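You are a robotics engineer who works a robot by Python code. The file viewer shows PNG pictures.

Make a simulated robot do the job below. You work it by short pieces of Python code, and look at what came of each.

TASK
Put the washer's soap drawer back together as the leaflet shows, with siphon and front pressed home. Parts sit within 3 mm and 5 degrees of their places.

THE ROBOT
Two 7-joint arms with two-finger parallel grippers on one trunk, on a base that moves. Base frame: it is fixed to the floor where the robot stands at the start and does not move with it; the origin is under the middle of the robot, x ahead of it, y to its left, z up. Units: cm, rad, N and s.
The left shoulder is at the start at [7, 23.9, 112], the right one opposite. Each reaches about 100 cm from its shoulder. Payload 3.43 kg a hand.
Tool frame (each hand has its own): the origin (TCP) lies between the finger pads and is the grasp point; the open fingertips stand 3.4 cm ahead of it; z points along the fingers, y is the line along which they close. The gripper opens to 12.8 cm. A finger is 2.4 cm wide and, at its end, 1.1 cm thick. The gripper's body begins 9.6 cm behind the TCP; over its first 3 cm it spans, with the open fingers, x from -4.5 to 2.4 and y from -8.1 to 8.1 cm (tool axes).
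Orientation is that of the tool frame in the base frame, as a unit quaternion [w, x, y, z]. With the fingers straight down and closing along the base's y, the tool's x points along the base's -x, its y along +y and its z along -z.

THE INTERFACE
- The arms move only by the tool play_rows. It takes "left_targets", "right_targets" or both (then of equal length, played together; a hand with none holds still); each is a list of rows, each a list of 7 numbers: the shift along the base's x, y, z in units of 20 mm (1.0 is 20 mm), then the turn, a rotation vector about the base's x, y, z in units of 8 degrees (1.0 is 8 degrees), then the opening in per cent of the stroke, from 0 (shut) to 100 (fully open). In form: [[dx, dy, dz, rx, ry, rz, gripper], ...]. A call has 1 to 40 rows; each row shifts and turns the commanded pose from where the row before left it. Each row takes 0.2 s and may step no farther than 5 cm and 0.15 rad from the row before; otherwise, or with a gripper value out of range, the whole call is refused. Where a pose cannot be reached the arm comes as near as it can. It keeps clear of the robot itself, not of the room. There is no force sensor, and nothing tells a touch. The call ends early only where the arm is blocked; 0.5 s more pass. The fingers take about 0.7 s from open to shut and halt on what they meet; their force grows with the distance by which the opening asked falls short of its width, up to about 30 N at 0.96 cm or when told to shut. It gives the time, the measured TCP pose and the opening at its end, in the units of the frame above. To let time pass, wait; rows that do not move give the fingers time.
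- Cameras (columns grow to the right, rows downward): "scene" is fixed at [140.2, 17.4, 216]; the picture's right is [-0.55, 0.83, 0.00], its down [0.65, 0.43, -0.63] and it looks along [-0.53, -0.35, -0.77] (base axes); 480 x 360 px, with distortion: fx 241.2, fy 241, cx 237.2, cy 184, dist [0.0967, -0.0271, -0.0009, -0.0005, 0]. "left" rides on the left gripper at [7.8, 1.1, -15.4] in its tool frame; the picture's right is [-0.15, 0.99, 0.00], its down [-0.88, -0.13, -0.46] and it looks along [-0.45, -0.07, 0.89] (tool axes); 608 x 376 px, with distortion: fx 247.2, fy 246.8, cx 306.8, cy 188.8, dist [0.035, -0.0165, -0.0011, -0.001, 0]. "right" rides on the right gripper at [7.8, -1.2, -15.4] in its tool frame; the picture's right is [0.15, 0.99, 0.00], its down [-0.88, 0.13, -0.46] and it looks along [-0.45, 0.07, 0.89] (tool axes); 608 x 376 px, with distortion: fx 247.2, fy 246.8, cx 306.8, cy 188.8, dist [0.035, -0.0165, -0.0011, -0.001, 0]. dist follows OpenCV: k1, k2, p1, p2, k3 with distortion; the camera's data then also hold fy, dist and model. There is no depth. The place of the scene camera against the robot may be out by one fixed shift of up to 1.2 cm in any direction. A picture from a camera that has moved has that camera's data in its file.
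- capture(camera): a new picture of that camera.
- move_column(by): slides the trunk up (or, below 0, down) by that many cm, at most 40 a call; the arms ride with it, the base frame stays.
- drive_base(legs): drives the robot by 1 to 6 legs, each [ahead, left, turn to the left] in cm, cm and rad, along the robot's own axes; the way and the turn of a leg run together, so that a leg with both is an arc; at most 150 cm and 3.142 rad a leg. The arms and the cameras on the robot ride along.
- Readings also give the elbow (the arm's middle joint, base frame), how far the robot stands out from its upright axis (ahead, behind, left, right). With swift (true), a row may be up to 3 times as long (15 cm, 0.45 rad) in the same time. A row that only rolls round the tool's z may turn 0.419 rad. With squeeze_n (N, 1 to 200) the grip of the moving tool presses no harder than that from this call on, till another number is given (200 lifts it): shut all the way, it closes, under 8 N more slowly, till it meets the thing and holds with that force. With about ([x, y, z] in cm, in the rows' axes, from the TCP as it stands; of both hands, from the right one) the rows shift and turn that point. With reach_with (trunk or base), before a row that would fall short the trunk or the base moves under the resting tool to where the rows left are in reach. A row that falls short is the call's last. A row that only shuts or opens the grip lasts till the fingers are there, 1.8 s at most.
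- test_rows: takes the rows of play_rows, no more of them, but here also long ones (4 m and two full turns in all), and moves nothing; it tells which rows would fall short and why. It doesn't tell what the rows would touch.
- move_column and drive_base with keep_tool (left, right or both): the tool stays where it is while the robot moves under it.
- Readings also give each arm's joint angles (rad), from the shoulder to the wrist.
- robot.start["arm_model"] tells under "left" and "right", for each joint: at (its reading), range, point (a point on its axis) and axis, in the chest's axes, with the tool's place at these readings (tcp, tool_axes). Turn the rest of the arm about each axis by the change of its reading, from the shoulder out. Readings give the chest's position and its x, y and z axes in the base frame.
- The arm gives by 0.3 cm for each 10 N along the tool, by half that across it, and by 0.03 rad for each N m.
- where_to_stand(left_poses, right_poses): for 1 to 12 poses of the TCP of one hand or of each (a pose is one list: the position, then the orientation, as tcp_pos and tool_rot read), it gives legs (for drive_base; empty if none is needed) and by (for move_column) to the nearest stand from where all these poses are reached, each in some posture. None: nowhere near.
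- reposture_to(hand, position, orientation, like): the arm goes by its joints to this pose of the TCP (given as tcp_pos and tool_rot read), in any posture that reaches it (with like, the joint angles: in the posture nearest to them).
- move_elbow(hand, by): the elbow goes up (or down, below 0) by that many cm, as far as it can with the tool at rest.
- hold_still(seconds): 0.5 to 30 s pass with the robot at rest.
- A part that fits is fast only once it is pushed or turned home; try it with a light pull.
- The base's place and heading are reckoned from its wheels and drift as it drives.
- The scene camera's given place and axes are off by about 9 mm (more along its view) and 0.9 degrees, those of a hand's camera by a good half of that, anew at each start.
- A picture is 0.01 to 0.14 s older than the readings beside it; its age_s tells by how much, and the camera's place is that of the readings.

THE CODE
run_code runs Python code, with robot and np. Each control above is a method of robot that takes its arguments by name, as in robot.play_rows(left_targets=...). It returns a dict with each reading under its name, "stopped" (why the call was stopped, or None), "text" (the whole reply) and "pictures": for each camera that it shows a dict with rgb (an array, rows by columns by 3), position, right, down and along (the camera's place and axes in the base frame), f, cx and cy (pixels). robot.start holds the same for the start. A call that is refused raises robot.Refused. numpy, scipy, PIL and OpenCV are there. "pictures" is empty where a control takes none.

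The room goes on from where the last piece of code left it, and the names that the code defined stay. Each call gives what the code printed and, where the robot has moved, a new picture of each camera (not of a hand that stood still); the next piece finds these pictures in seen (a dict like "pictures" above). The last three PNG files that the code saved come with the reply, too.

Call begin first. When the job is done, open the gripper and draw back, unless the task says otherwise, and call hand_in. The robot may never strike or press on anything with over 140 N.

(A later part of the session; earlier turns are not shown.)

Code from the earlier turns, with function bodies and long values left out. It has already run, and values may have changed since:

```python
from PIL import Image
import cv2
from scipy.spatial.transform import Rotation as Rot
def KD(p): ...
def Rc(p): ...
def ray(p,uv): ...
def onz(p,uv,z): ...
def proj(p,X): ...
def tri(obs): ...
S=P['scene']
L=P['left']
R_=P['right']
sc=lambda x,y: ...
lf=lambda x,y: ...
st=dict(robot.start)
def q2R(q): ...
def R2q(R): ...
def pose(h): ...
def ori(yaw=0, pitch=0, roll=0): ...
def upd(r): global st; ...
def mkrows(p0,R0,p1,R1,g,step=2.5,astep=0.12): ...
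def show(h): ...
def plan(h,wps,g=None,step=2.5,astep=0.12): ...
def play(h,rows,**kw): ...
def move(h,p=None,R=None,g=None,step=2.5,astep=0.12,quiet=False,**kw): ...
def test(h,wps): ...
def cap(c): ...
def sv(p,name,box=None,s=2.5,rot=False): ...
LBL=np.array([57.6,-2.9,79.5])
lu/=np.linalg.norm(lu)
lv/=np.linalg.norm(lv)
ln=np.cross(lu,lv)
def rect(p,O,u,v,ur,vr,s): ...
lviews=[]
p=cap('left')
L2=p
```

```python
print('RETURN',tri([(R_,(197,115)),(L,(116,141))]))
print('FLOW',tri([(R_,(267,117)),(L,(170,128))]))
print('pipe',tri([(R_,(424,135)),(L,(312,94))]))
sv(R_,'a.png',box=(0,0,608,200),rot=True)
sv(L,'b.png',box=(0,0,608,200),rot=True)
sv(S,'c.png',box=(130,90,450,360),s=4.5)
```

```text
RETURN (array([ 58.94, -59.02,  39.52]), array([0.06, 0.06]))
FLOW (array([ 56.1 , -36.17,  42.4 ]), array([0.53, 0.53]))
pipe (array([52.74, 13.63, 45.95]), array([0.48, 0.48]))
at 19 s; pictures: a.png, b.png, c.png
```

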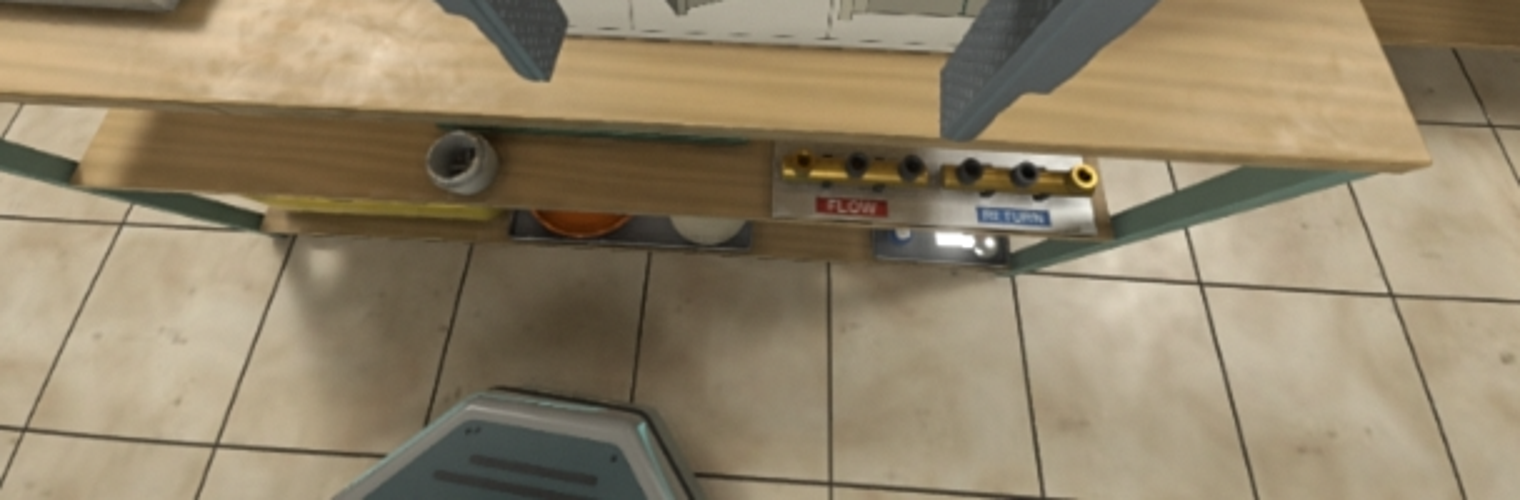

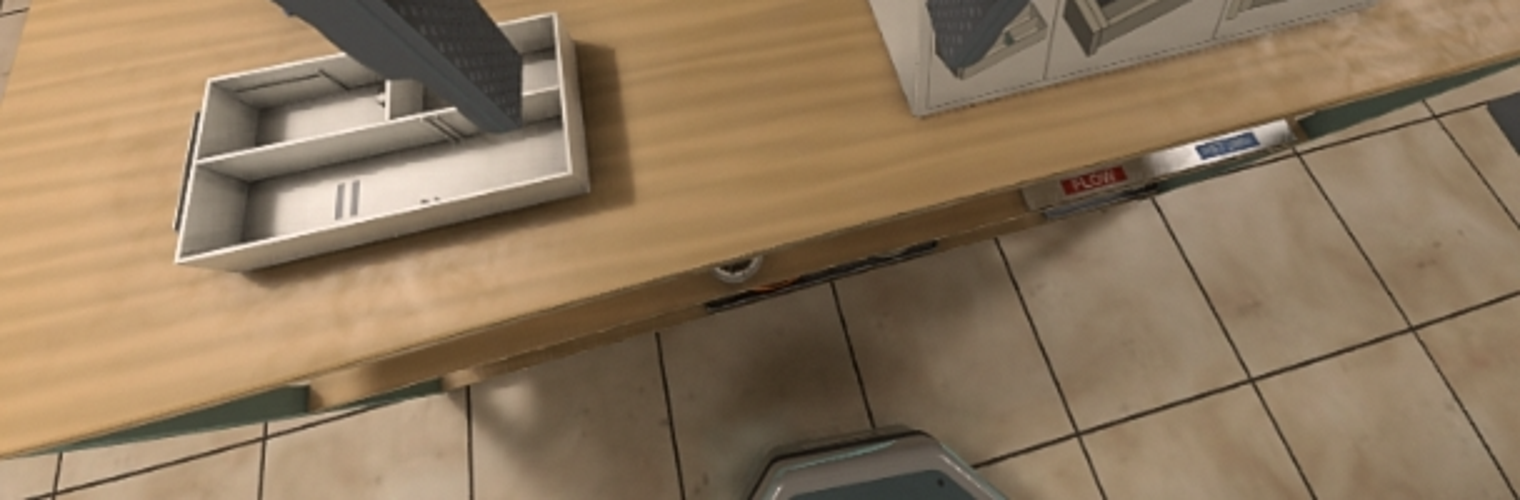

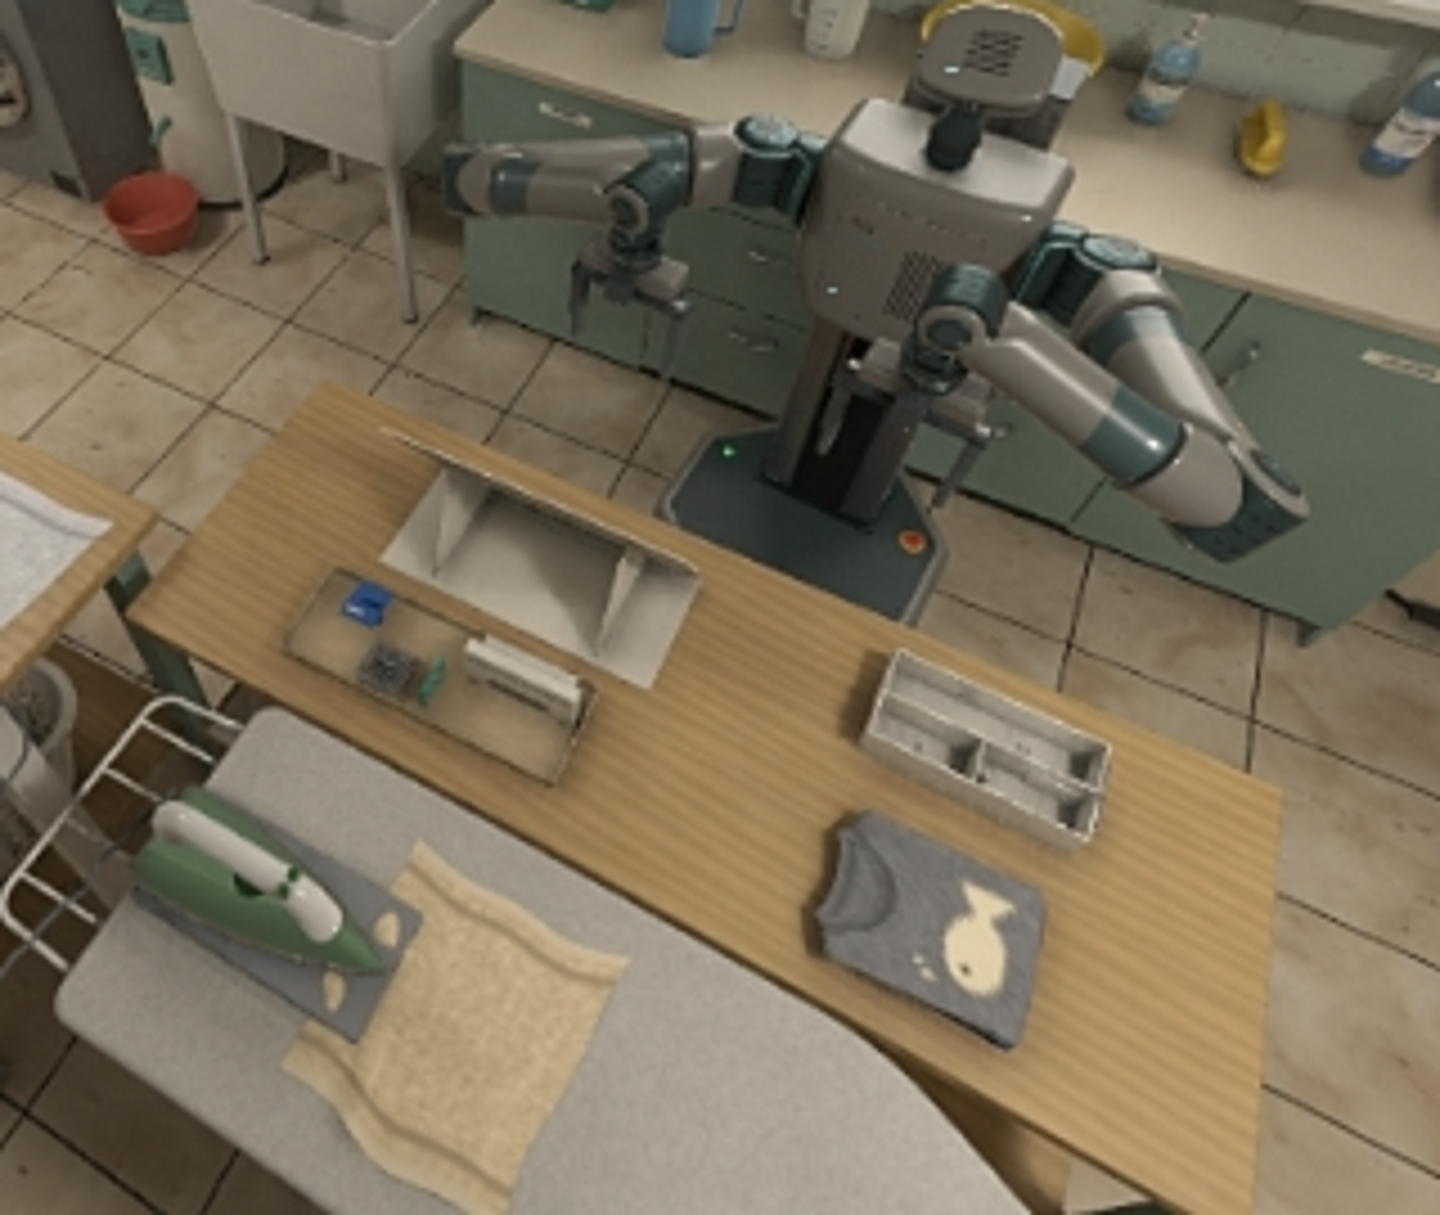

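```python
lf2=lambda x,y:(607-((x+.5)/2.5-.5),199-((y+.5)/2.5-.5))
print(tri([(R_,lf2(495,388)),(L,lf2(776,453))]))
print(tri([(R_,lf2(648,406)),(L,lf2(925,428))]))
print('tray low',tri([(R_,lf2(510,240)),(L,lf2(707,311))]))
print('tray low',tri([(R_,lf2(750,249)),(L,lf2(938,250))]))
print('shelf corner',tri([(R_,lf2(76,186)),(L,lf2(311,412))]))
print('shelf corner',tri([(R_,lf2(1112,238)),(L,lf2(1305,140))]))
print('shelf low corner',tri([(R_,lf2(263,233)),(L,lf2(444,390))]))
```

```text
(array([27.56, 11.9 , 13.33]), array([0.56, 0.56]))
(array([ 28.03, -11.61,  13.55]), array([0.01, 0.01]))
tray low (array([49.25, 20.79,  2.78]), array([0.46, 0.46]))
tray low (array([ 53.38, -23.39,   5.89]), array([0.21, 0.21]))
shelf corner (array([44.24, 69.63, 35.89]), array([0.11, 0.11]))
shelf corner (array([ 57.51, -69.28,  40.42]), array([0.48, 0.48]))
shelf low corner (array([44.11, 69.22, -1.25]), array([0.23, 0.23]))
at 19 s; pictures: none, as the robot has not moved
```

```python
r=upd(robot.move_column(by=14)); show('left'); show('right')
move('right',(52,-22,128),ori(0,0))
r=upd(robot.drive_base(legs=[[14,4,0.1]])); print(r['text'])
```

```text
left pos [ 59.93  37.13 116.  ] z [-0.169, -0.002, -0.986] y [0.004, 1.0, -0.002] gap 12.8 q [1.866, 0.888, -1.656, 1.552, -1.281, 1.847, -2.454] elb [35.35, 54.91, 134.17]
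right pos [ 58.37 -20.08 134.08] z [0.165, 0.002, -0.986] y [-0.002, 1.0, 0.002] gap 12.78 q [2.166, 0.648, -1.569, 1.67, -1.201, 1.785, -2.077] elb [36.85, -47.43, 145.83]
right pos [ 51.82 -22.04 128.  ] z [0.008, 0.0, -1.0] y [0.0, 1.0, 0.0] gap 12.78 q [2.107, 0.756, -1.581, 1.88, -1.094, 1.78, -1.969] elb [36.03, -50.95, 143.49]
time: 24.8
left_tcp_pos: [70.01, 48.28, 115.82]
left_tool_rot: [-0.085, -0.052, 0.995, -0.006]
left_finger_gap: 12.8
left_joint angles: [1.864, 0.895, -1.656, 1.566, -1.281, 1.841, -2.447]
left_elbow: [43.23, 63.57, 134.34]
right_tcp_pos: [68.28, -11.31, 127.8]
right_tool_rot: [0.0, -0.054, 0.999, -0.003]
right_finger_gap: 12.78
right_joint angles: [2.108, 0.756, -1.581, 1.881, -1.089, 1.785, -1.967]
right_elbow: [55.14, -42.21, 143.15]
trunk travel left (down, up): [-74.2, 19.8]
robot x, y, heading: [14.66, 5.23, 0.106]
stands out: [70.3, 29.9, 63.2, 57.7]
chest position: [15.14, 5.2, 126.11]
chest axes: [[0.9942, 0.107, -0.0087], [-0.107, 0.9943, -0.0021], [0.0084, 0.003, 1.0]]
at 25 s; pictures: scene, right, left
```

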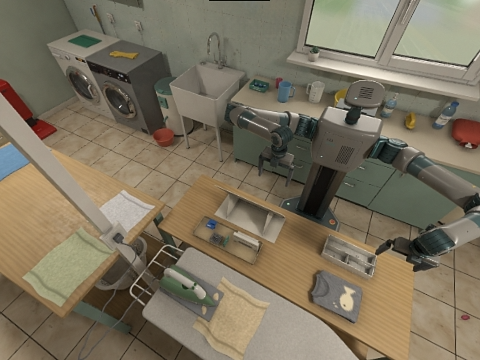

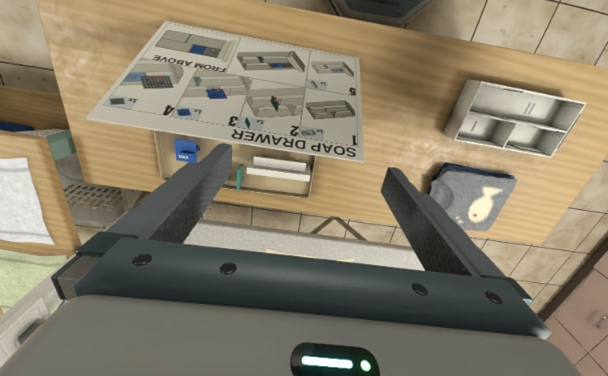

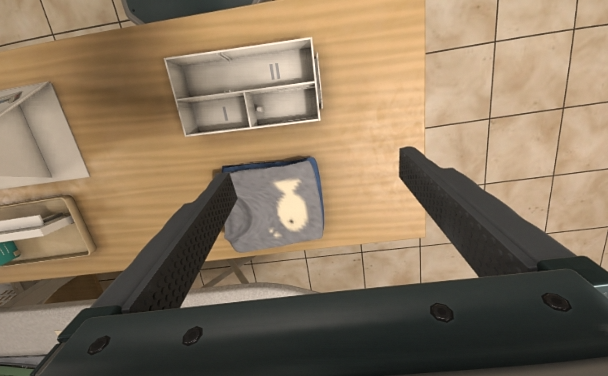

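```python
test('right',[((90,-25,120),ori(6,0)),((91,-25,101),ori(6,0))])
move('right',(90,-25,120),ori(6,0)); T0=cap('right')
move('right',(91,-25,101),ori(6,0)); T1=cap('right'); sv(T1,'a.png',rot=True)
```

```text
every row is in reach
right pos [ 89.61 -25.29 120.14] z [0.002, -0.002, -1.0] y [-0.106, 0.994, -0.002] gap 12.78 q [1.897, 0.702, -1.684, 1.14, -1.389, 1.761, -2.7] elb [59.3, -39.63, 136.99]
right pos [ 91.06 -24.98 101.  ] z [-0.004, 0.004, -1.0] y [-0.098, 0.995, 0.004] gap 12.78 q [1.616, 0.719, -1.716, 1.182, -1.492, 1.475, -2.677] elb [60.29, -40.16, 128.04]
at 30 s; pictures: scene, right, a.png
```

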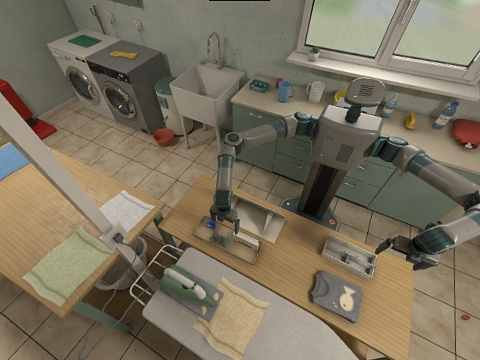

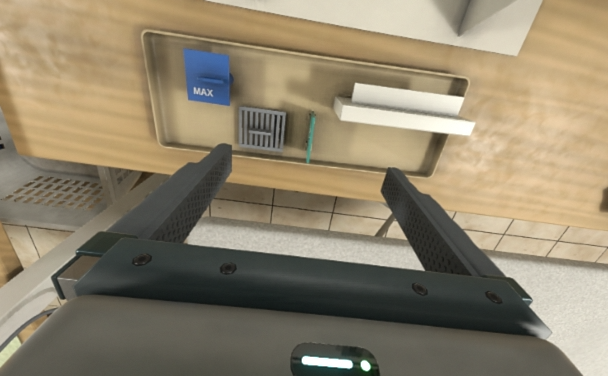

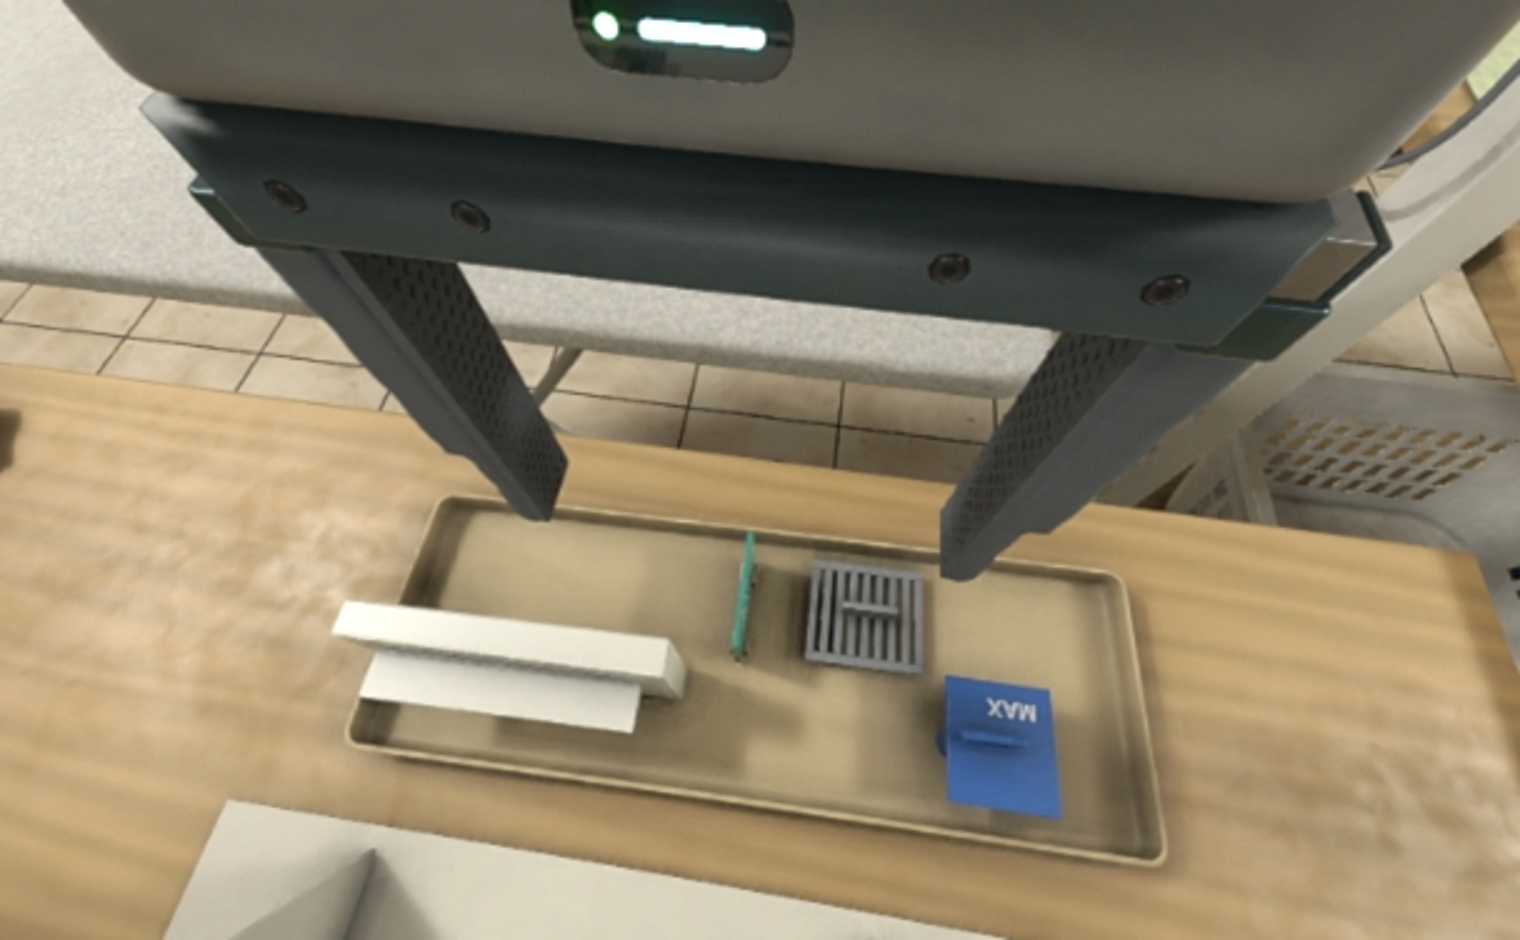

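```python
def view(h):
    r=robot.capture(camera=h); p=dict(r['pictures'][h])
    if h+'_tcp_pos' in r: upd(r)
    p['hand']=h; p['tcp'],p['Rt']=pose(h); p['gap']=st[h+'_finger_gap']; p['pos0']=np.array(p['position'],float); p['R0']=Rc(p)
    return p
VR=[view('right')]
print(VR[0]['Rt'].T@(VR[0]['pos0']-VR[0]['tcp']), VR[0]['Rt'].T@VR[0]['R0'])
wps=[((91,-18,101),ori(6,0,-15)),((92,-32,101),ori(-20,0,15)),((92,-28,101),ori(-50,0,0)),((90,-28,101),ori(-84,0,0)),((90,-22,103),ori(-84,-15,0))]
test('right',wps)
for w in wps:
    move('right',*w); robot.hold_still(seconds=0.5); VR.append(view('right'))
def mosaic(V,name,s=1.25,n=2):
    ims=[cv2.resize(v['rgb'][::-1,::-1],None,fx=s,fy=s,interpolation=cv2.INTER_CUBIC) for v in V]
    while len(ims)%n: ims.append(np.zeros_like(ims[0]))
    Image.fromarray(np.vstack([np.hstack(ims[i:i+n]) for i in range(0,len(ims),n)])).save(name)
mosaic(VR,'a.png')
```

```text
[  7.85  -1.2  -15.24] [[ 0.15 -0.88 -0.45]
 [ 0.99  0.13  0.07]
 [ 0.   -0.45  0.89]]
every row is in reach
right pos [ 90.88 -17.84 100.88] z [0.029, -0.259, -0.966] y [-0.099, 0.96, -0.26] gap 12.78 q [1.669, 0.538, -1.81, 1.239, -1.637, 1.58, -2.443] elb [64.21, -33.4, 128.77]
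right pos [ 91.96 -32.06 101.11] z [0.088, 0.242, -0.966] y [0.324, 0.91, 0.258] gap 12.78 q [1.553, 0.881, -1.587, 1.112, -1.363, 1.372, -2.485] elb [56.78, -46.1, 125.11]
right pos [ 92.2  -27.83 101.05] z [-0.002, 0.001, -1.0] y [0.77, 0.639, -0.001] gap 12.78 q [1.609, 0.73, -1.7, 1.105, -1.499, 1.489, -1.785] elb [60.28, -40.34, 127.54]
right pos [ 89.84 -27.99 100.9 ] z [0.004, -0.004, -1.0] y [0.994, 0.11, 0.004] gap 12.78 q [1.614, 0.789, -1.703, 1.236, -1.517, 1.48, -1.131] elb [58.84, -42.74, 127.89]
right pos [ 90.07 -21.89 103.  ] z [-0.03, 0.257, -0.966] y [0.994, 0.106, -0.003] gap 12.78 q [1.569, 0.771, -1.581, 1.182, -1.326, 1.456, -1.175] elb [59.61, -42.07, 126.54]
at 40 s; pictures: scene, right, a.png
```

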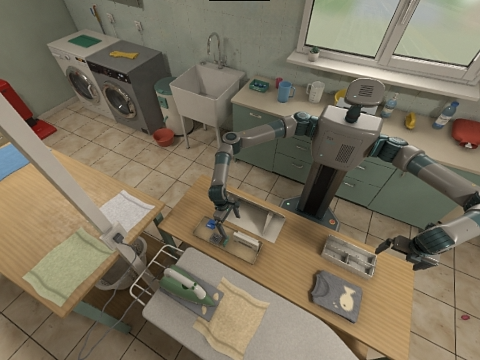

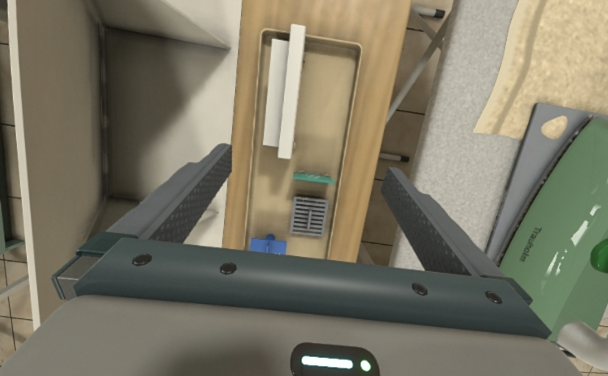

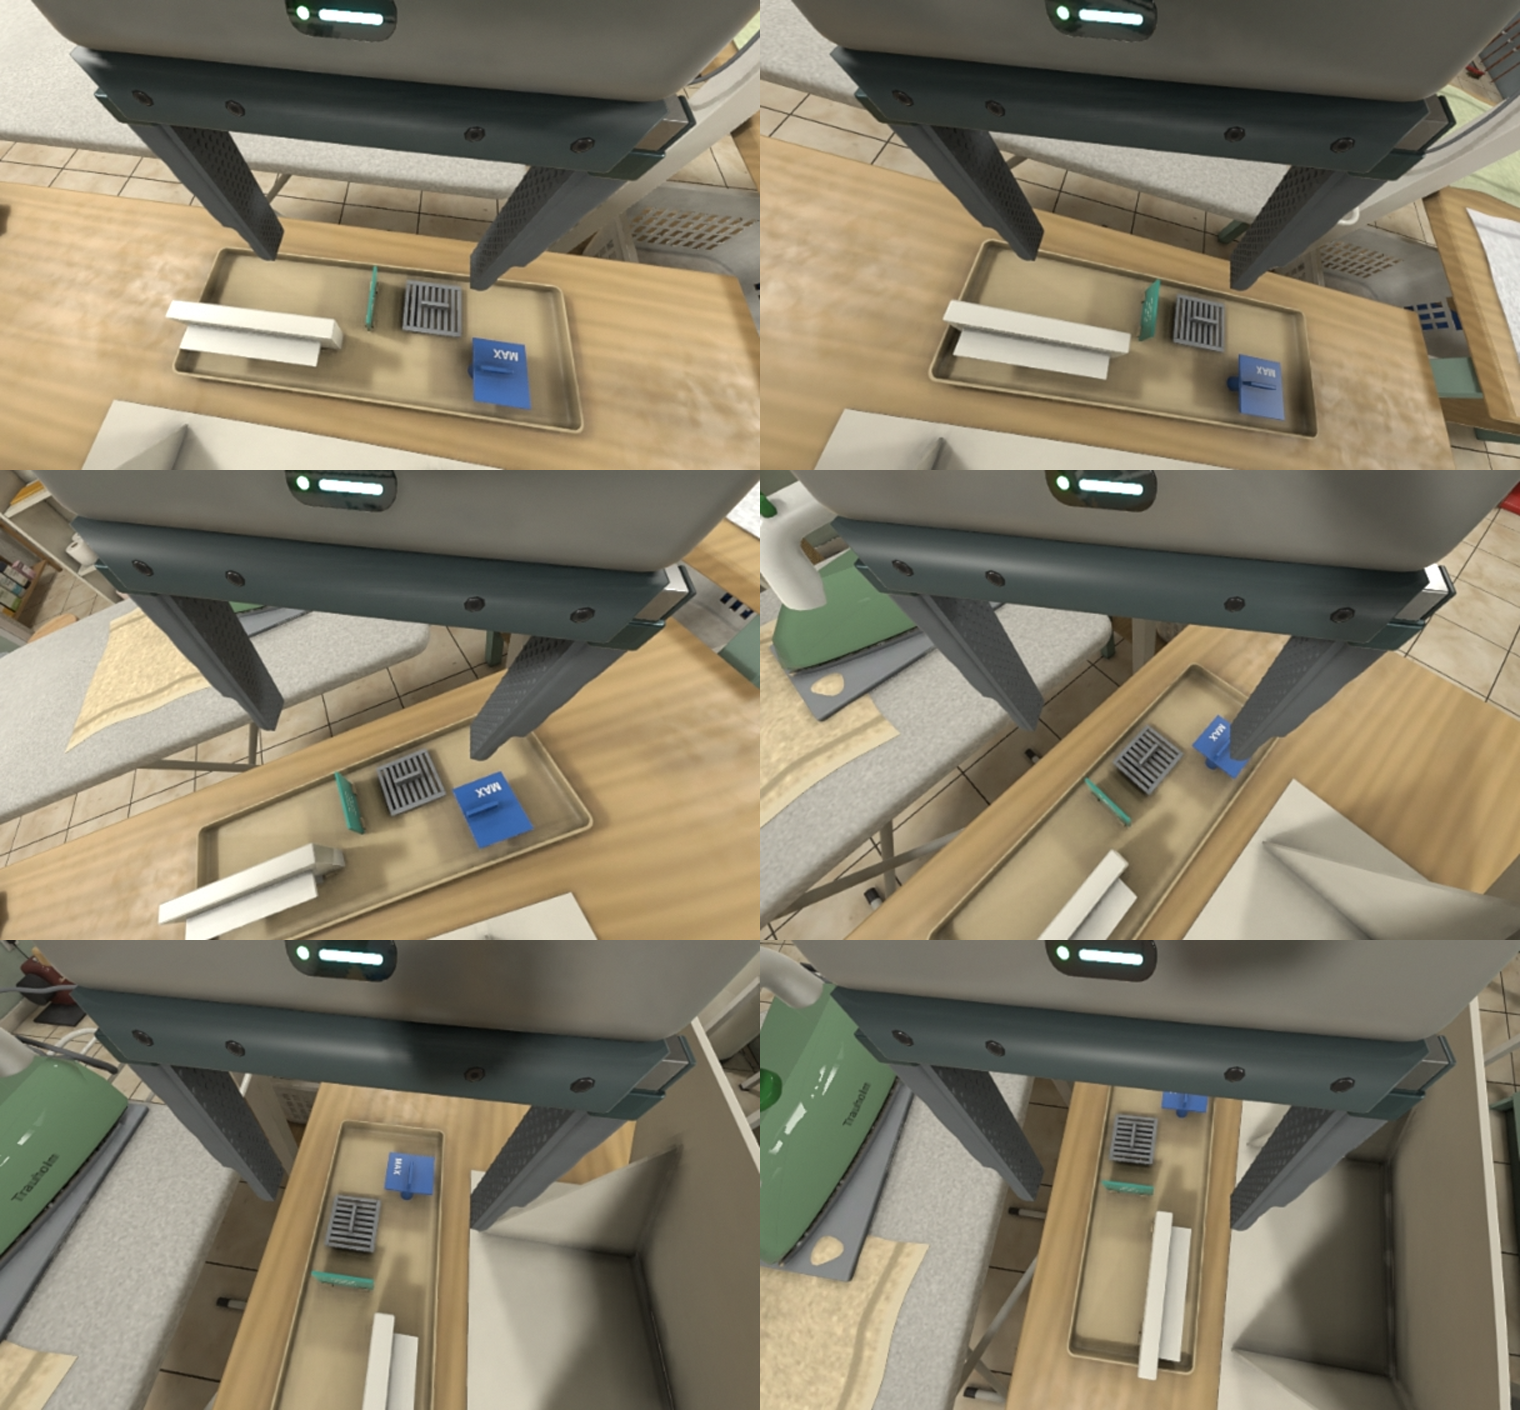

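```python
wps=[((89,-30,102),ori(-130,0,0)),((87,-27,101),ori(-174,0,0)),((86,-22,102),ori(-174,10,12)),((88,-27,101),ori(-220,0,0)),((89,-28,101),ori(-264,0,0)),((89,-24,101),ori(-264,15,0))]
test('right',wps)
for w in wps:
    move('right',*w); robot.hold_still(seconds=0.5); VR.append(view('right'))
mosaic(VR[6:],'a.png')
for v in VR: print(v['Rt'].T@(v['pos0']-v['tcp']), np.degrees(Rot.from_matrix((v['Rt'].T@v['R0'])@(VR[0]['Rt'].T@VR[0]['R0']).T).as_rotvec()))
```

```text
every row is in reach
right pos [ 89.   -30.18 102.05] z [-0.002, 0.004, -1.0] y [0.767, -0.642, -0.004] gap 12.78 q [1.628, 0.836, -1.698, 1.26, -1.506, 1.499, -0.347] elb [57.64, -44.58, 128.07]
right pos [ 86.92 -27.09 101.09] z [-0.006, -0.004, -1.0] y [0.106, -0.994, 0.004] gap 12.78 q [1.618, 0.84, -1.7, 1.377, -1.525, 1.489, 0.536] elb [57.84, -44.6, 127.82]
right pos [ 86.15 -21.98 101.75] z [-0.148, -0.224, -0.963] y [0.097, -0.973, 0.211] gap 12.78 q [1.649, 0.634, -1.772, 1.283, -1.534, 1.702, 0.661] elb [62.13, -37.37, 128.65]
right pos [ 88.03 -26.96 101.08] z [-0.003, -0.001, -1.0] y [-0.641, -0.767, 0.003] gap 12.78 q [1.607, 0.82, -1.682, 1.332, -1.527, 1.492, 1.312] elb [58.08, -43.69, 127.46]
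right pos [ 88.9  -28.03 100.97] z [0.001, -0.001, -1.0] y [-0.994, -0.107, -0.001] gap 12.78 q [1.602, 0.812, -1.674, 1.281, -1.531, 1.496, 2.037] elb [58.56, -43.51, 127.2]
right pos [ 88.99 -24.01 101.17] z [-0.027, 0.257, -0.966] y [-0.995, -0.1, 0.001] gap 12.78 q [1.532, 0.819, -1.567, 1.223, -1.347, 1.433, 1.96] elb [58.26, -43.77, 125.52]
[  7.85  -1.2  -15.24] [0. 0. 0.]
[  7.94  -1.24 -15.44] [-0.01 -0.19 -0.43]
[  7.74  -1.15 -15.25] [-0.08 -0.04  0.14]
[  7.77  -1.4  -15.32] [-0.13 -0.02 -0.12]
[  7.67  -1.19 -15.35] [ 0.   -0.18 -0.07]
[  7.57  -1.22 -15.4 ] [-0.07  0.13  0.01]
[  7.63  -1.33 -15.26] [-0.24 -0.21 -0.01]
[  7.68  -1.04 -15.19] [-0.2  -0.06 -0.05]
[  7.6   -1.18 -15.4 ] [-0.1  -0.01 -0.  ]
[  7.6   -1.   -15.33] [ 0.06 -0.1   0.13]
[  7.77  -1.17 -15.47] [-0.08  0.04  0.11]
[  7.91  -1.15 -15.35] [-0.11  0.    0.06]
at 53 s; pictures: scene, right, a.png
```

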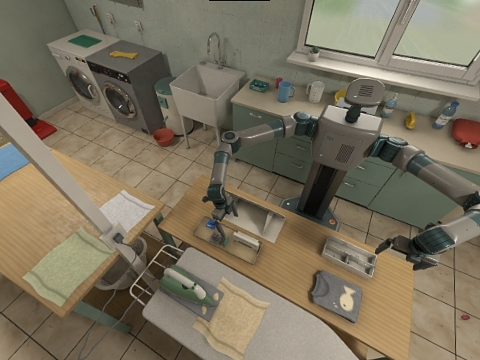

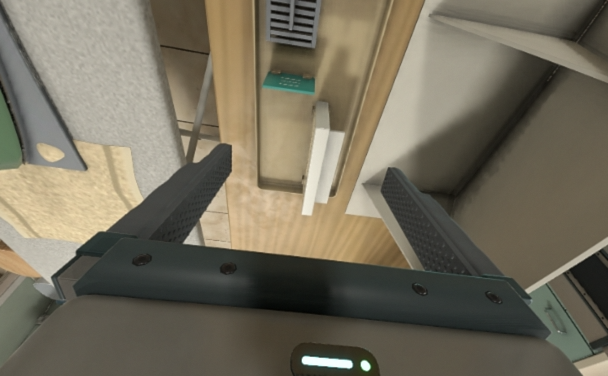

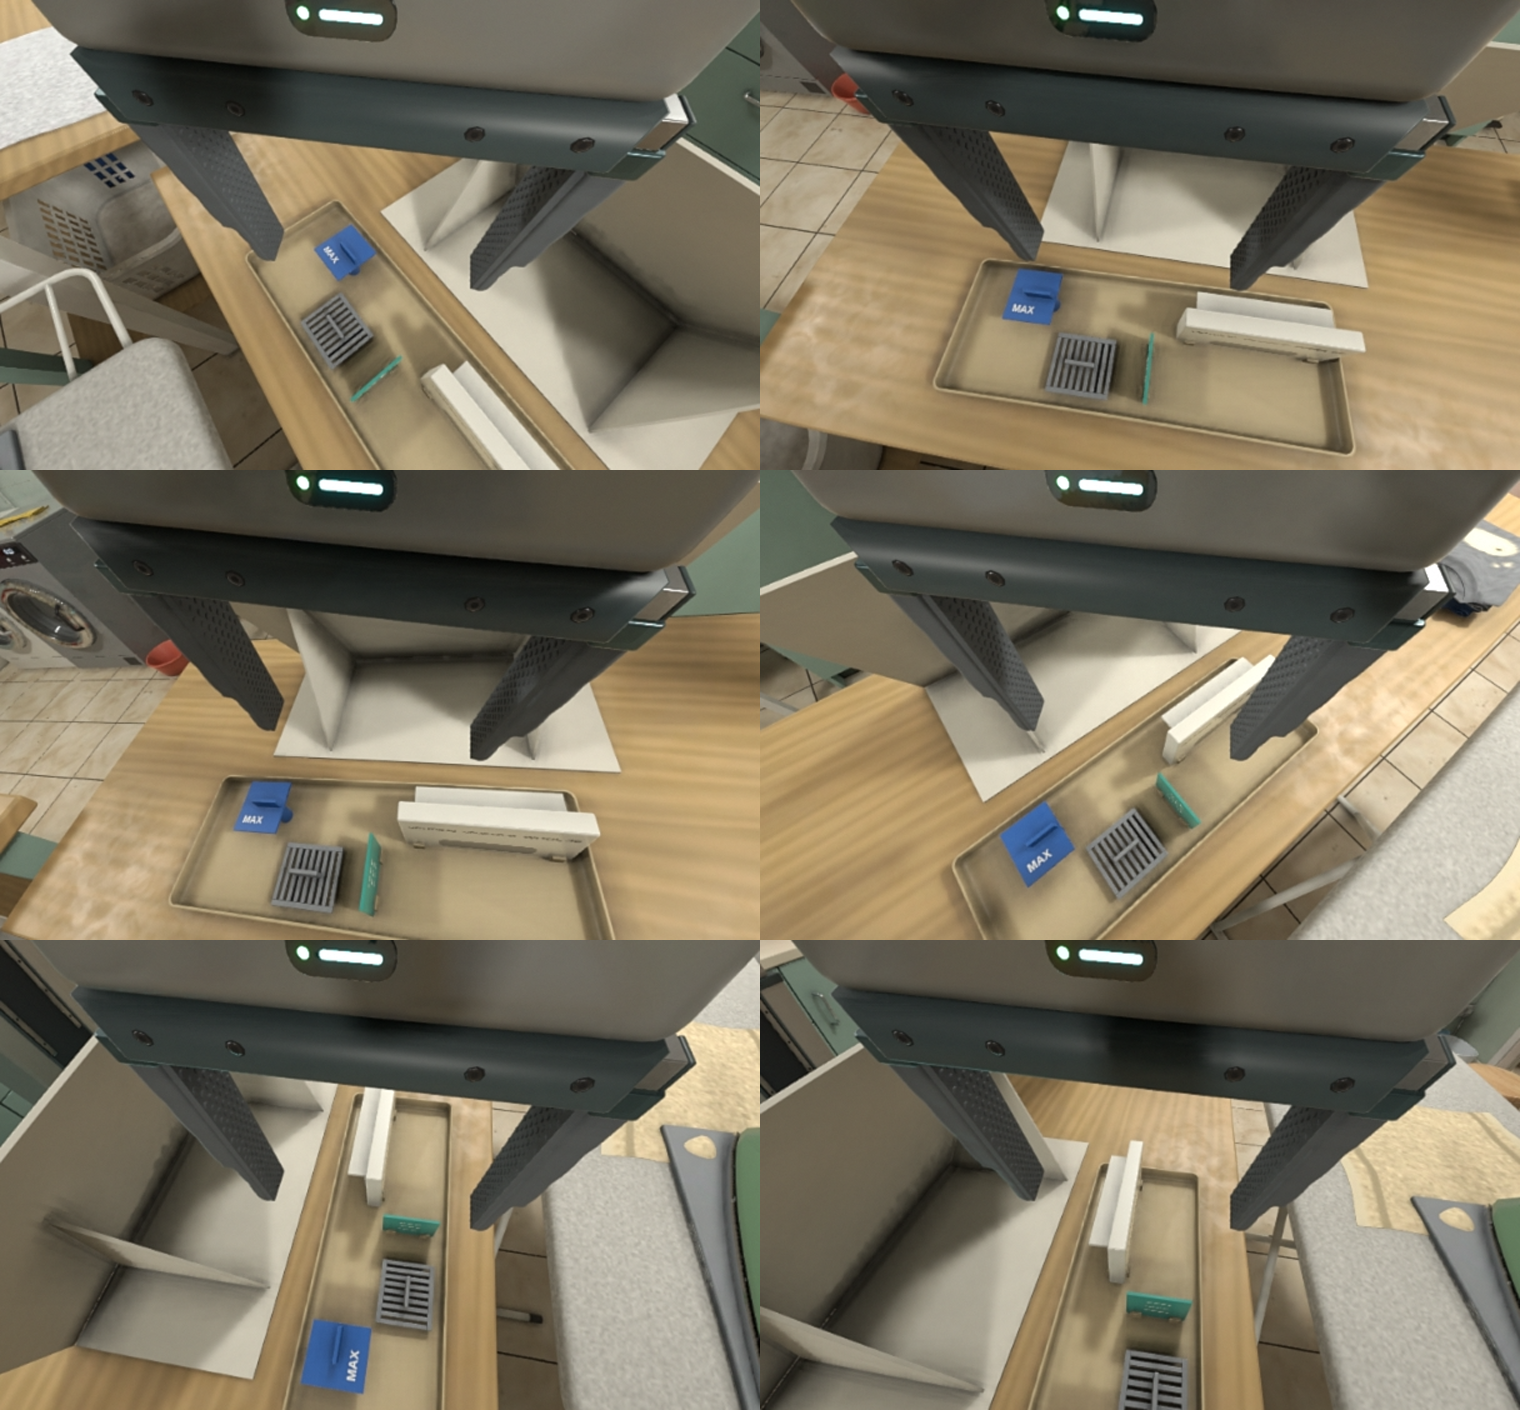

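```python
from scipy.optimize import least_squares
from scipy.sparse import lil_matrix
import time
def gmask(h):
    m=np.full((376,608),255,np.uint8)
    if h=='right':
        polys=[[(0,376),(0,350),(50,290),(50,255),(100,225),(180,160),(222,136),(238,140),(238,175),(200,238),(420,258),(376,195),(378,165),(396,160),(440,200),(500,270),(540,285),(560,335),(608,370),(608,376)]]
    else:
        polys=[[(0,376),(50,340),(60,312),(100,298),(165,215),(220,166),(238,172),(242,212),(190,302),(470,270),(394,180),(394,142),(414,140),(480,190),(545,250),(575,255),(608,290),(608,376)]]
    cv2.fillPoly(m,[np.array(p,np.int32) for p in polys],0); return m
sift=cv2.SIFT_create(contrastThreshold=0.012,edgeThreshold=8)
def feats(v):
    if 'kp' not in v:
        g=cv2.cvtColor(v['rgb'],cv2.COLOR_RGB2GRAY)
        k,d=sift.detectAndCompute(g,gmask(v['hand']))
        v['kp']=np.array([x.pt for x in k])-0.25; d=np.sqrt(d/(d.sum(1,keepdims=True)+1e-9)); v['ds']=d; v['ks']=np.array([x.size for x in k])
        K,D=KD(v); v['kn']=cv2.undistortPointsIter(v['kp'].reshape(-1,1,2),K,D,None,None,(3,50,1e-9)).reshape(-1,2)
    return v
def matchpair(a,b,tol=0.035):
    da=np.c_[a['kn'],np.ones(len(a['kn']))]@a['R0'].T; db=np.c_[b['kn'],np.ones(len(b['kn']))]@b['R0'].T
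    da/=np.linalg.norm(da,axis=1)[:,None]; db/=np.linalg.norm(db,axis=1)[:,None]
    t=b['pos0']-a['pos0']; bl=np.linalg.norm(t); t/=bl
    if bl<2: return []
    n=np.cross(t,da); n/=np.linalg.norm(n,axis=1)[:,None]
    ok=(np.abs(n@db.T)<tol)&((da@t)[:,None]>(db@t)[None,:])
    Dm=np.sqrt(np.maximum(2-2*a['ds']@b['ds'].T,0)); Dm[~ok]=9
    j=Dm.argmin(1); s=np.sort(Dm,1); i=np.arange(len(j))
    g=(s[:,0]<0.42)&(s[:,0]<0.75*s[:,1])&(Dm.argmin(0)[j]==i)&(a['ks']<8)&(b['ks'][j]<8)
    return list(zip(i[g],j[g]))
def tracks(V):
    for v in V: feats(v)
    par={}
    def f(x):
        while par.setdefault(x,x)!=x: x=par[x]
        return x
    for i in range(len(V)):
        for j in range(i+1,len(V)):
            for a,b in matchpair(V[i],V[j]): par[f((i,a))]=f((j,b))
    T={}
    for x in list(par): T.setdefault(f(x),[]).append(x)
    return [t for t in T.values() if len(t)>=2 and len({i for i,_ in t})==len(t)]
def BA(V,T,free=0.0,verbose=True,x0=None):
    ci=np.array([i for t in T for i,_ in t]); ti=np.array([k for k,t in enumerate(T) for _ in t]); kn=np.array([V[i]['kn'][j] for t in T for i,j in t])
    R0=np.array([v['R0'] for v in V]); P0=np.array([v['pos0'] for v in V]); nV=len(V)
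    d0=np.c_[kn,np.ones(len(kn))]; d0/=np.linalg.norm(d0,axis=1)[:,None]
    def cams(x):
        R=R0@Rot.from_rotvec(np.radians(x[3:6])).as_matrix(); Pp=P0+R0@x[:3]
        if free:
            e=x[6:].reshape(nV,6); R=Rot.from_rotvec(np.radians(e[:,3:])).as_matrix()@R; Pp=Pp+e[:,:3]
        return R,Pp
    def res(x,w,full=False):
        R,Pp=cams(x); d=np.einsum('nij,nj->ni',R[ci],d0)
        M=(np.eye(3)-d[:,:,None]*d[:,None,:])*(w[:,None,None]+1e-6)
        A=np.zeros((len(T),3,3)); b=np.zeros((len(T),3)); np.add.at(A,ti,M); np.add.at(b,ti,np.einsum('nij,nj->ni',M,Pp[ci]))
        X=np.linalg.solve(A,b[...,None])[...,0]
        Xc=np.einsum('nji,nj->ni',R[ci],X[ti]-Pp[ci]); r=(Xc[:,:2]/Xc[:,2:]-kn)*247
        if full: return r,X,Xc
        r=(r*w[:,None]).ravel()
        return np.r_[r,x[6:]/free*0.4] if free else r
    x=np.zeros(6+(6*nV if free else 0)); w=np.ones(len(ci))
    if x0 is not None: x[:6]=x0
    for th in (8,3,1.5,1.0,1.0):
        r,X,Xc=res(x,w,True); e=np.linalg.norm(r,axis=1); bad=np.zeros(len(T),bool); np.logical_or.at(bad,ti,(e>th)|(Xc[:,2]<15)); w=(~bad[ti]).astype(float)
        s=least_squares(res,x,args=(w,),loss='soft_l1',f_scale=0.4); x=s.x
        w1=np.ones(len(ci))
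    r,X,Xc=res(x,w,True); cov=np.linalg.pinv(s.jac.T@s.jac)*0.4**2
    if verbose: print('obs',int(w.sum()),'of',len(w),'rms',np.sqrt((r[w>0]**2).mean()).round(3),'x',x[:6].round(3).tolist(),'sd',np.sqrt(np.diag(cov))[:6].round(3).tolist(),np.bincount(ci[w>0]))
    return x,X,w,ti
t0=time.time(); TR=tracks(VR); print(len(TR),time.time()-t0)
xr,X,w,ti=BA(VR,TR)
xr2,X,w,ti=BA(VR,TR,free=0.1,x0=xr); print(xr2[6:].reshape(-1,6))
```

```text
1078 2.1322343349456787
obs 1767 of 2650 rms 0.215 x [-0.325, -0.044, -0.764, -0.542, 0.196, 0.126] sd [0.015, 0.018, 0.017, 0.024, 0.022, 0.026] [144 127  99 237 183 246  60  66  52  46 259 248]
obs 1972 of 2650 rms 0.168 x [-0.239, 0.041, -0.81, -0.42, 0.169, -0.141] sd [0.046, 0.113, 0.29, 0.053, 0.113, 0.193] [155 134 113 250 194 259  72  77  60  91 276 291]
[[ 0.03  0.09  0.07  0.01  0.02 -0.07]
 [ 0.01  0.    0.01 -0.01 -0.08  0.01]
 [-0.04 -0.03  0.08  0.03 -0.01 -0.03]
 [ 0.01 -0.04 -0.02 -0.03 -0.03  0.03]
 [-0.02 -0.01 -0.02  0.05 -0.01 -0.05]
 [-0.07 -0.03 -0.07  0.   -0.05 -0.03]
 [ 0.09 -0.   -0.02  0.04  0.08 -0.01]
 [ 0.03  0.11  0.04  0.09  0.08 -0.04]
 [-0.   -0.02 -0.05  0.02  0.02 -0.01]
 [ 0.05 -0.05  0.03 -0.17 -0.02  0.03]
 [-0.05 -0.02 -0.04 -0.03 -0.04  0.13]
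 [-0.03  0.06  0.01 -0.02  0.04  0.11]]
at 53 s; pictures: none, as the robot has not moved
```

```python
from PIL import ImageDraw
ALLV={'right':list(VR),'left':[]}
def nominal(h):
    V=ALLV[h]
    return np.mean([v['Rt'].T@(v['pos0']-v['tcp']) for v in V],0), Rot.from_matrix([v['Rt'].T@v['R0'] for v in V]).mean().as_matrix()
CAL={'right':xr.copy(),'left':np.zeros(6)}
MOUNT={'right':nominal('right')}
print(MOUNT)
def fix(v):
    x=CAL[v['hand']]; R=v['R0']@Rot.from_rotvec(np.radians(x[3:6])).as_matrix()
    v['position']=v['pos0']+v['R0']@x[:3]; v['right'],v['down'],v['along']=R.T
    if v['hand'] in MOUNT:
        mp,mR=MOUNT[v['hand']]; v['TR']=v['R0']@mR.T; v['TP']=v['pos0']-v['TR']@mp
    return v
for v in VR: fix(v)
def crop(v,box,s=8,pts=None,segs=None,name=None,grid=True,gain=None):
    x0,y0,x1,y1=[int(b) for b in box]
    im=Image.fromarray(v['rgb']).crop((x0,y0,x1,y1))
    if gain:
        a=np.asarray(im).astype(float); lo,hi=np.percentile(a,gain); im=Image.fromarray(np.clip((a-lo)/(hi-lo)*255,0,255).astype(np.uint8))
    im=im.resize((int((x1-x0)*s),int((y1-y0)*s)),Image.BICUBIC); d=ImageDraw.Draw(im)
    T=lambda u:((u[0]-x0+.5)*s-.5,(u[1]-y0+.5)*s-.5)
    if grid:
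        for x in range((x0+9)//10*10,x1,10): X=T((x,0))[0]; d.line([X,0,X,8],fill='yellow'); d.text((X+2,8),str(x),fill='yellow')
        for y in range((y0+9)//10*10,y1,10): Y=T((0,y))[1]; d.line([0,Y,8,Y],fill='yellow'); d.text((10,Y-5),str(y),fill='yellow')
    if pts is not None:
        for u in proj(v,pts): X,Y=T(u); d.ellipse([X-2,Y-2,X+2,Y+2],fill='red')
    if segs is not None:
        for sg in segs:
            a,b=np.array(sg[0],float),np.array(sg[1],float); u=proj(v,a+np.linspace(0,1,8)[:,None]*(b-a)); d.line([T(k) for k in u],fill=sg[2] if len(sg)>2 else 'red',width=1)
    if name: im.save(name)
    return im
def side(ims,name,n=None):
    n=n or len(ims); W=max(i.width for i in ims); H=max(i.height for i in ims)
    o=Image.new('RGB',(W*n,H*((len(ims)+n-1)//n)))
    for k,i in enumerate(ims): o.paste(i,(k%n*W,k//n*H))
    o.save(name)
v=VR[7]
tp=np.array([[x,y,3.4] for x in (-1.2,0,1.2) for y in (-6.39,6.39,-7.49,7.49)])
W=v['TP']+tp@v['TR'].T
side([crop(v,(190,125,260,205),10,pts=W),crop(v,(360,145,430,225),10,pts=W)],'a.png')
```

```text
{'right': (array([  7.73,  -1.19, -15.33]), array([[ 0.15, -0.88, -0.45],
       [ 0.99,  0.13,  0.07],
       [ 0.  , -0.46,  0.89]]))}
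at 53 s; pictures: a.png
```

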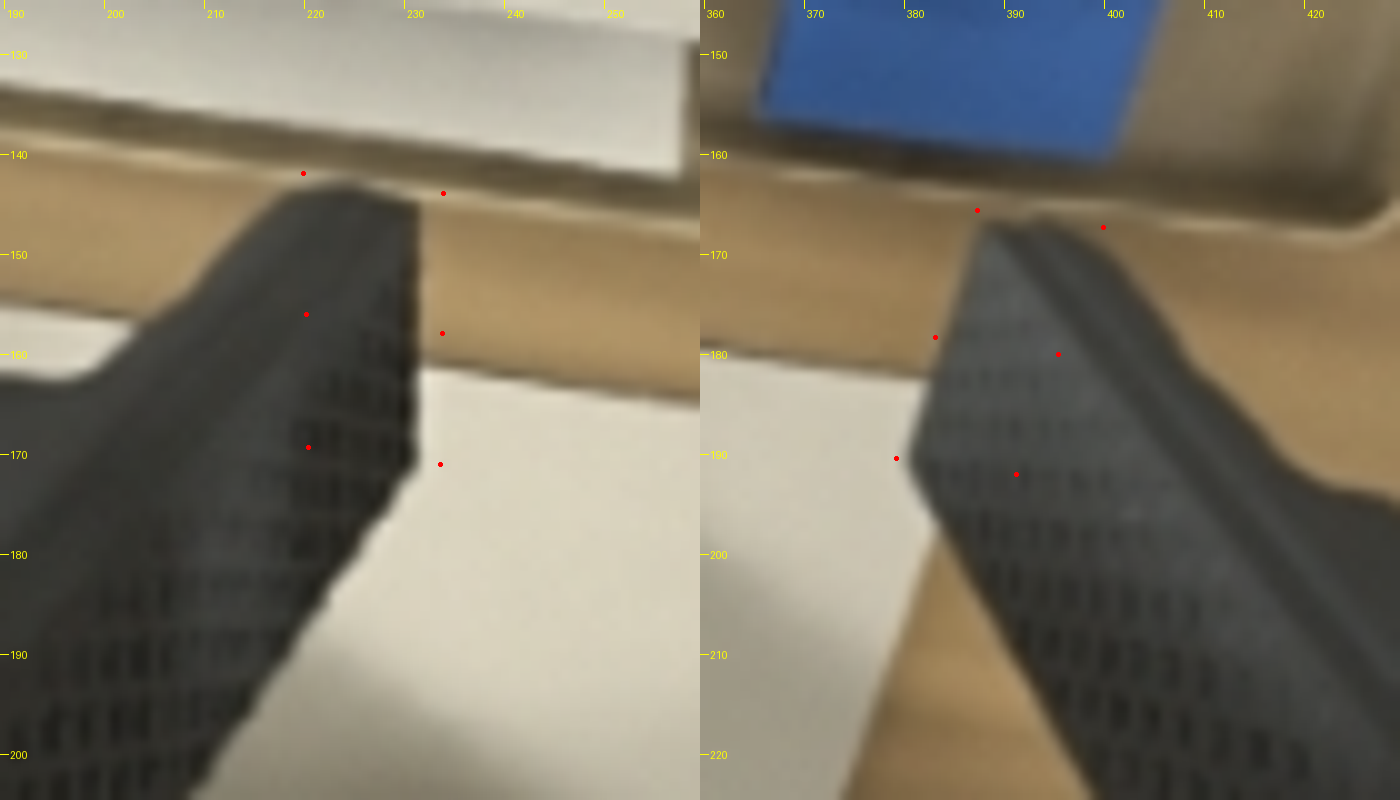

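```python
def goyaw(h,p,y0,y1,pitch=0,**kw):
    p0,_=pose(h); n=int(np.ceil(abs(y1-y0)/80))+1
    wps=[(p0+(np.array(p)-p0)*k/n,ori(y0+(y1-y0)*k/n,pitch*k/n)) for k in range(1,n+1)]
    r=play(h,plan(h,wps,astep=0.14),**kw); show(h); return r
move('right',(88,-24,114),ori(-264,0,0))
goyaw('right',(80,-22,120),-264,-84)
wps=[((62,37,100),ori(6,0,0)),((60,37,95),ori(6,-25,0)),((60,42,96),ori(6,0,-28)),((60,32,96),ori(6,0,28)),((58,37,96),ori(6,22,0)),((60,37,96),ori(50,0,0)),((60,38,96),ori(96,0,0)),((60,35,96),ori(96,25,0)),((60,42,96),ori(96,-25,0))]
test('left',wps)
```

```text
right pos [ 88.17 -23.9  114.09] z [0.004, -0.001, -1.0] y [-0.994, -0.107, -0.004] gap 12.78 q [1.77, 0.761, -1.609, 1.304, -1.461, 1.696, 2.117] elb [59.14, -41.73, 132.84]
right pos [ 79.85 -22.24 120.01] z [0.002, -0.004, -1.0] y [0.995, 0.105, 0.001] gap 12.78 q [1.84, 0.855, -1.511, 1.6, -1.389, 1.824, -0.796] elb [56.09, -45.46, 134.5]
every row is in reach
at 60 s; pictures: scene, right
```

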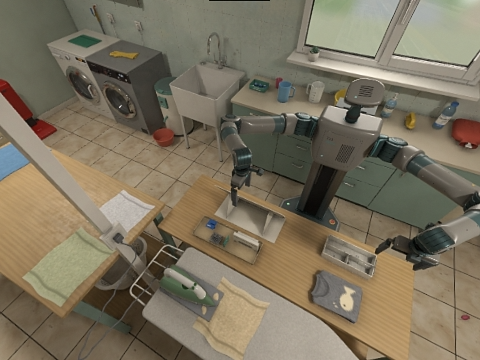

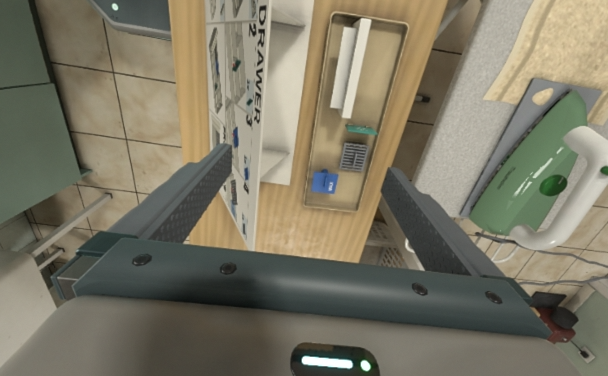

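```python
VL=[]
wps[2]=((60,42,97.5),ori(6,0,-28)); wps[3]=((60,32,97.5),ori(6,0,28))
for w in wps:
    move('left',*w); robot.hold_still(seconds=0.5); VL.append(view('left'))
ALLV['left']+=VL
mosaic(VL[:6],'a.png'); mosaic(VL[6:],'b.png')
```

```text
left pos [62.06 37.22 99.86] z [-0.002, -0.002, -1.0] y [-0.106, 0.994, -0.002] gap 12.8 q [1.616, 0.942, -1.726, 2.117, -1.609, 1.452, -1.969] elb [42.88, 64.88, 127.74]
left pos [60.04 36.97 95.01] z [-0.42, -0.049, -0.906] y [-0.105, 0.994, -0.005] gap 12.8 q [1.52, 0.826, -1.756, 1.824, -1.297, 1.6, -2.168] elb [46.24, 62.06, 123.86]
left pos [59.82 41.95 97.4 ] z [0.051, -0.457, -0.888] y [-0.092, 0.883, -0.46] gap 12.8 q [1.431, 1.265, -1.613, 2.03, -1.312, 1.112, -2.482] elb [29.75, 70.75, 123.48]
left pos [59.99 31.91 97.29] z [-0.049, 0.46, -0.886] y [-0.091, 0.882, 0.463] gap 12.8 q [1.637, 0.541, -1.908, 2.122, -1.682, 1.768, -1.559] elb [54.54, 52.92, 128.27]
left pos [57.96 37.11 96.12] z [0.367, 0.043, -0.929] y [-0.105, 0.995, 0.004] gap 12.8 q [1.56, 1.056, -1.855, 2.484, -2.199, 1.368, -1.62] elb [38.4, 67.34, 124.77]
left pos [60.12 36.94 95.95] z [0.002, 0.001, -1.0] y [-0.768, 0.641, -0.001] gap 12.8 q [1.585, 0.962, -1.758, 2.176, -1.67, 1.422, -1.15] elb [42.06, 65.34, 124.95]
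left pos [59.89 38.06 96.12] z [-0.002, 0.004, -1.0] y [-0.995, -0.105, 0.001] gap 12.8 q [1.555, 0.984, -1.724, 2.171, -1.677, 1.442, -0.379] elb [41.46, 66.23, 124.63]
left pos [60.24 35.02 96.03] z [-0.039, 0.421, -0.906] y [-0.994, -0.106, -0.006] gap 12.8 q [1.595, 0.654, -1.857, 2.145, -1.744, 1.766, -0.066] elb [51.75, 56.35, 125.91]
left pos [59.72 42.04 96.02] z [0.046, -0.418, -0.907] y [-0.995, -0.101, -0.004] gap 12.8 q [1.41, 1.246, -1.614, 2.033, -1.375, 1.121, -0.88] elb [30.83, 70.73, 123.32]
at 85 s; pictures: scene, left, a.png, b.png
```

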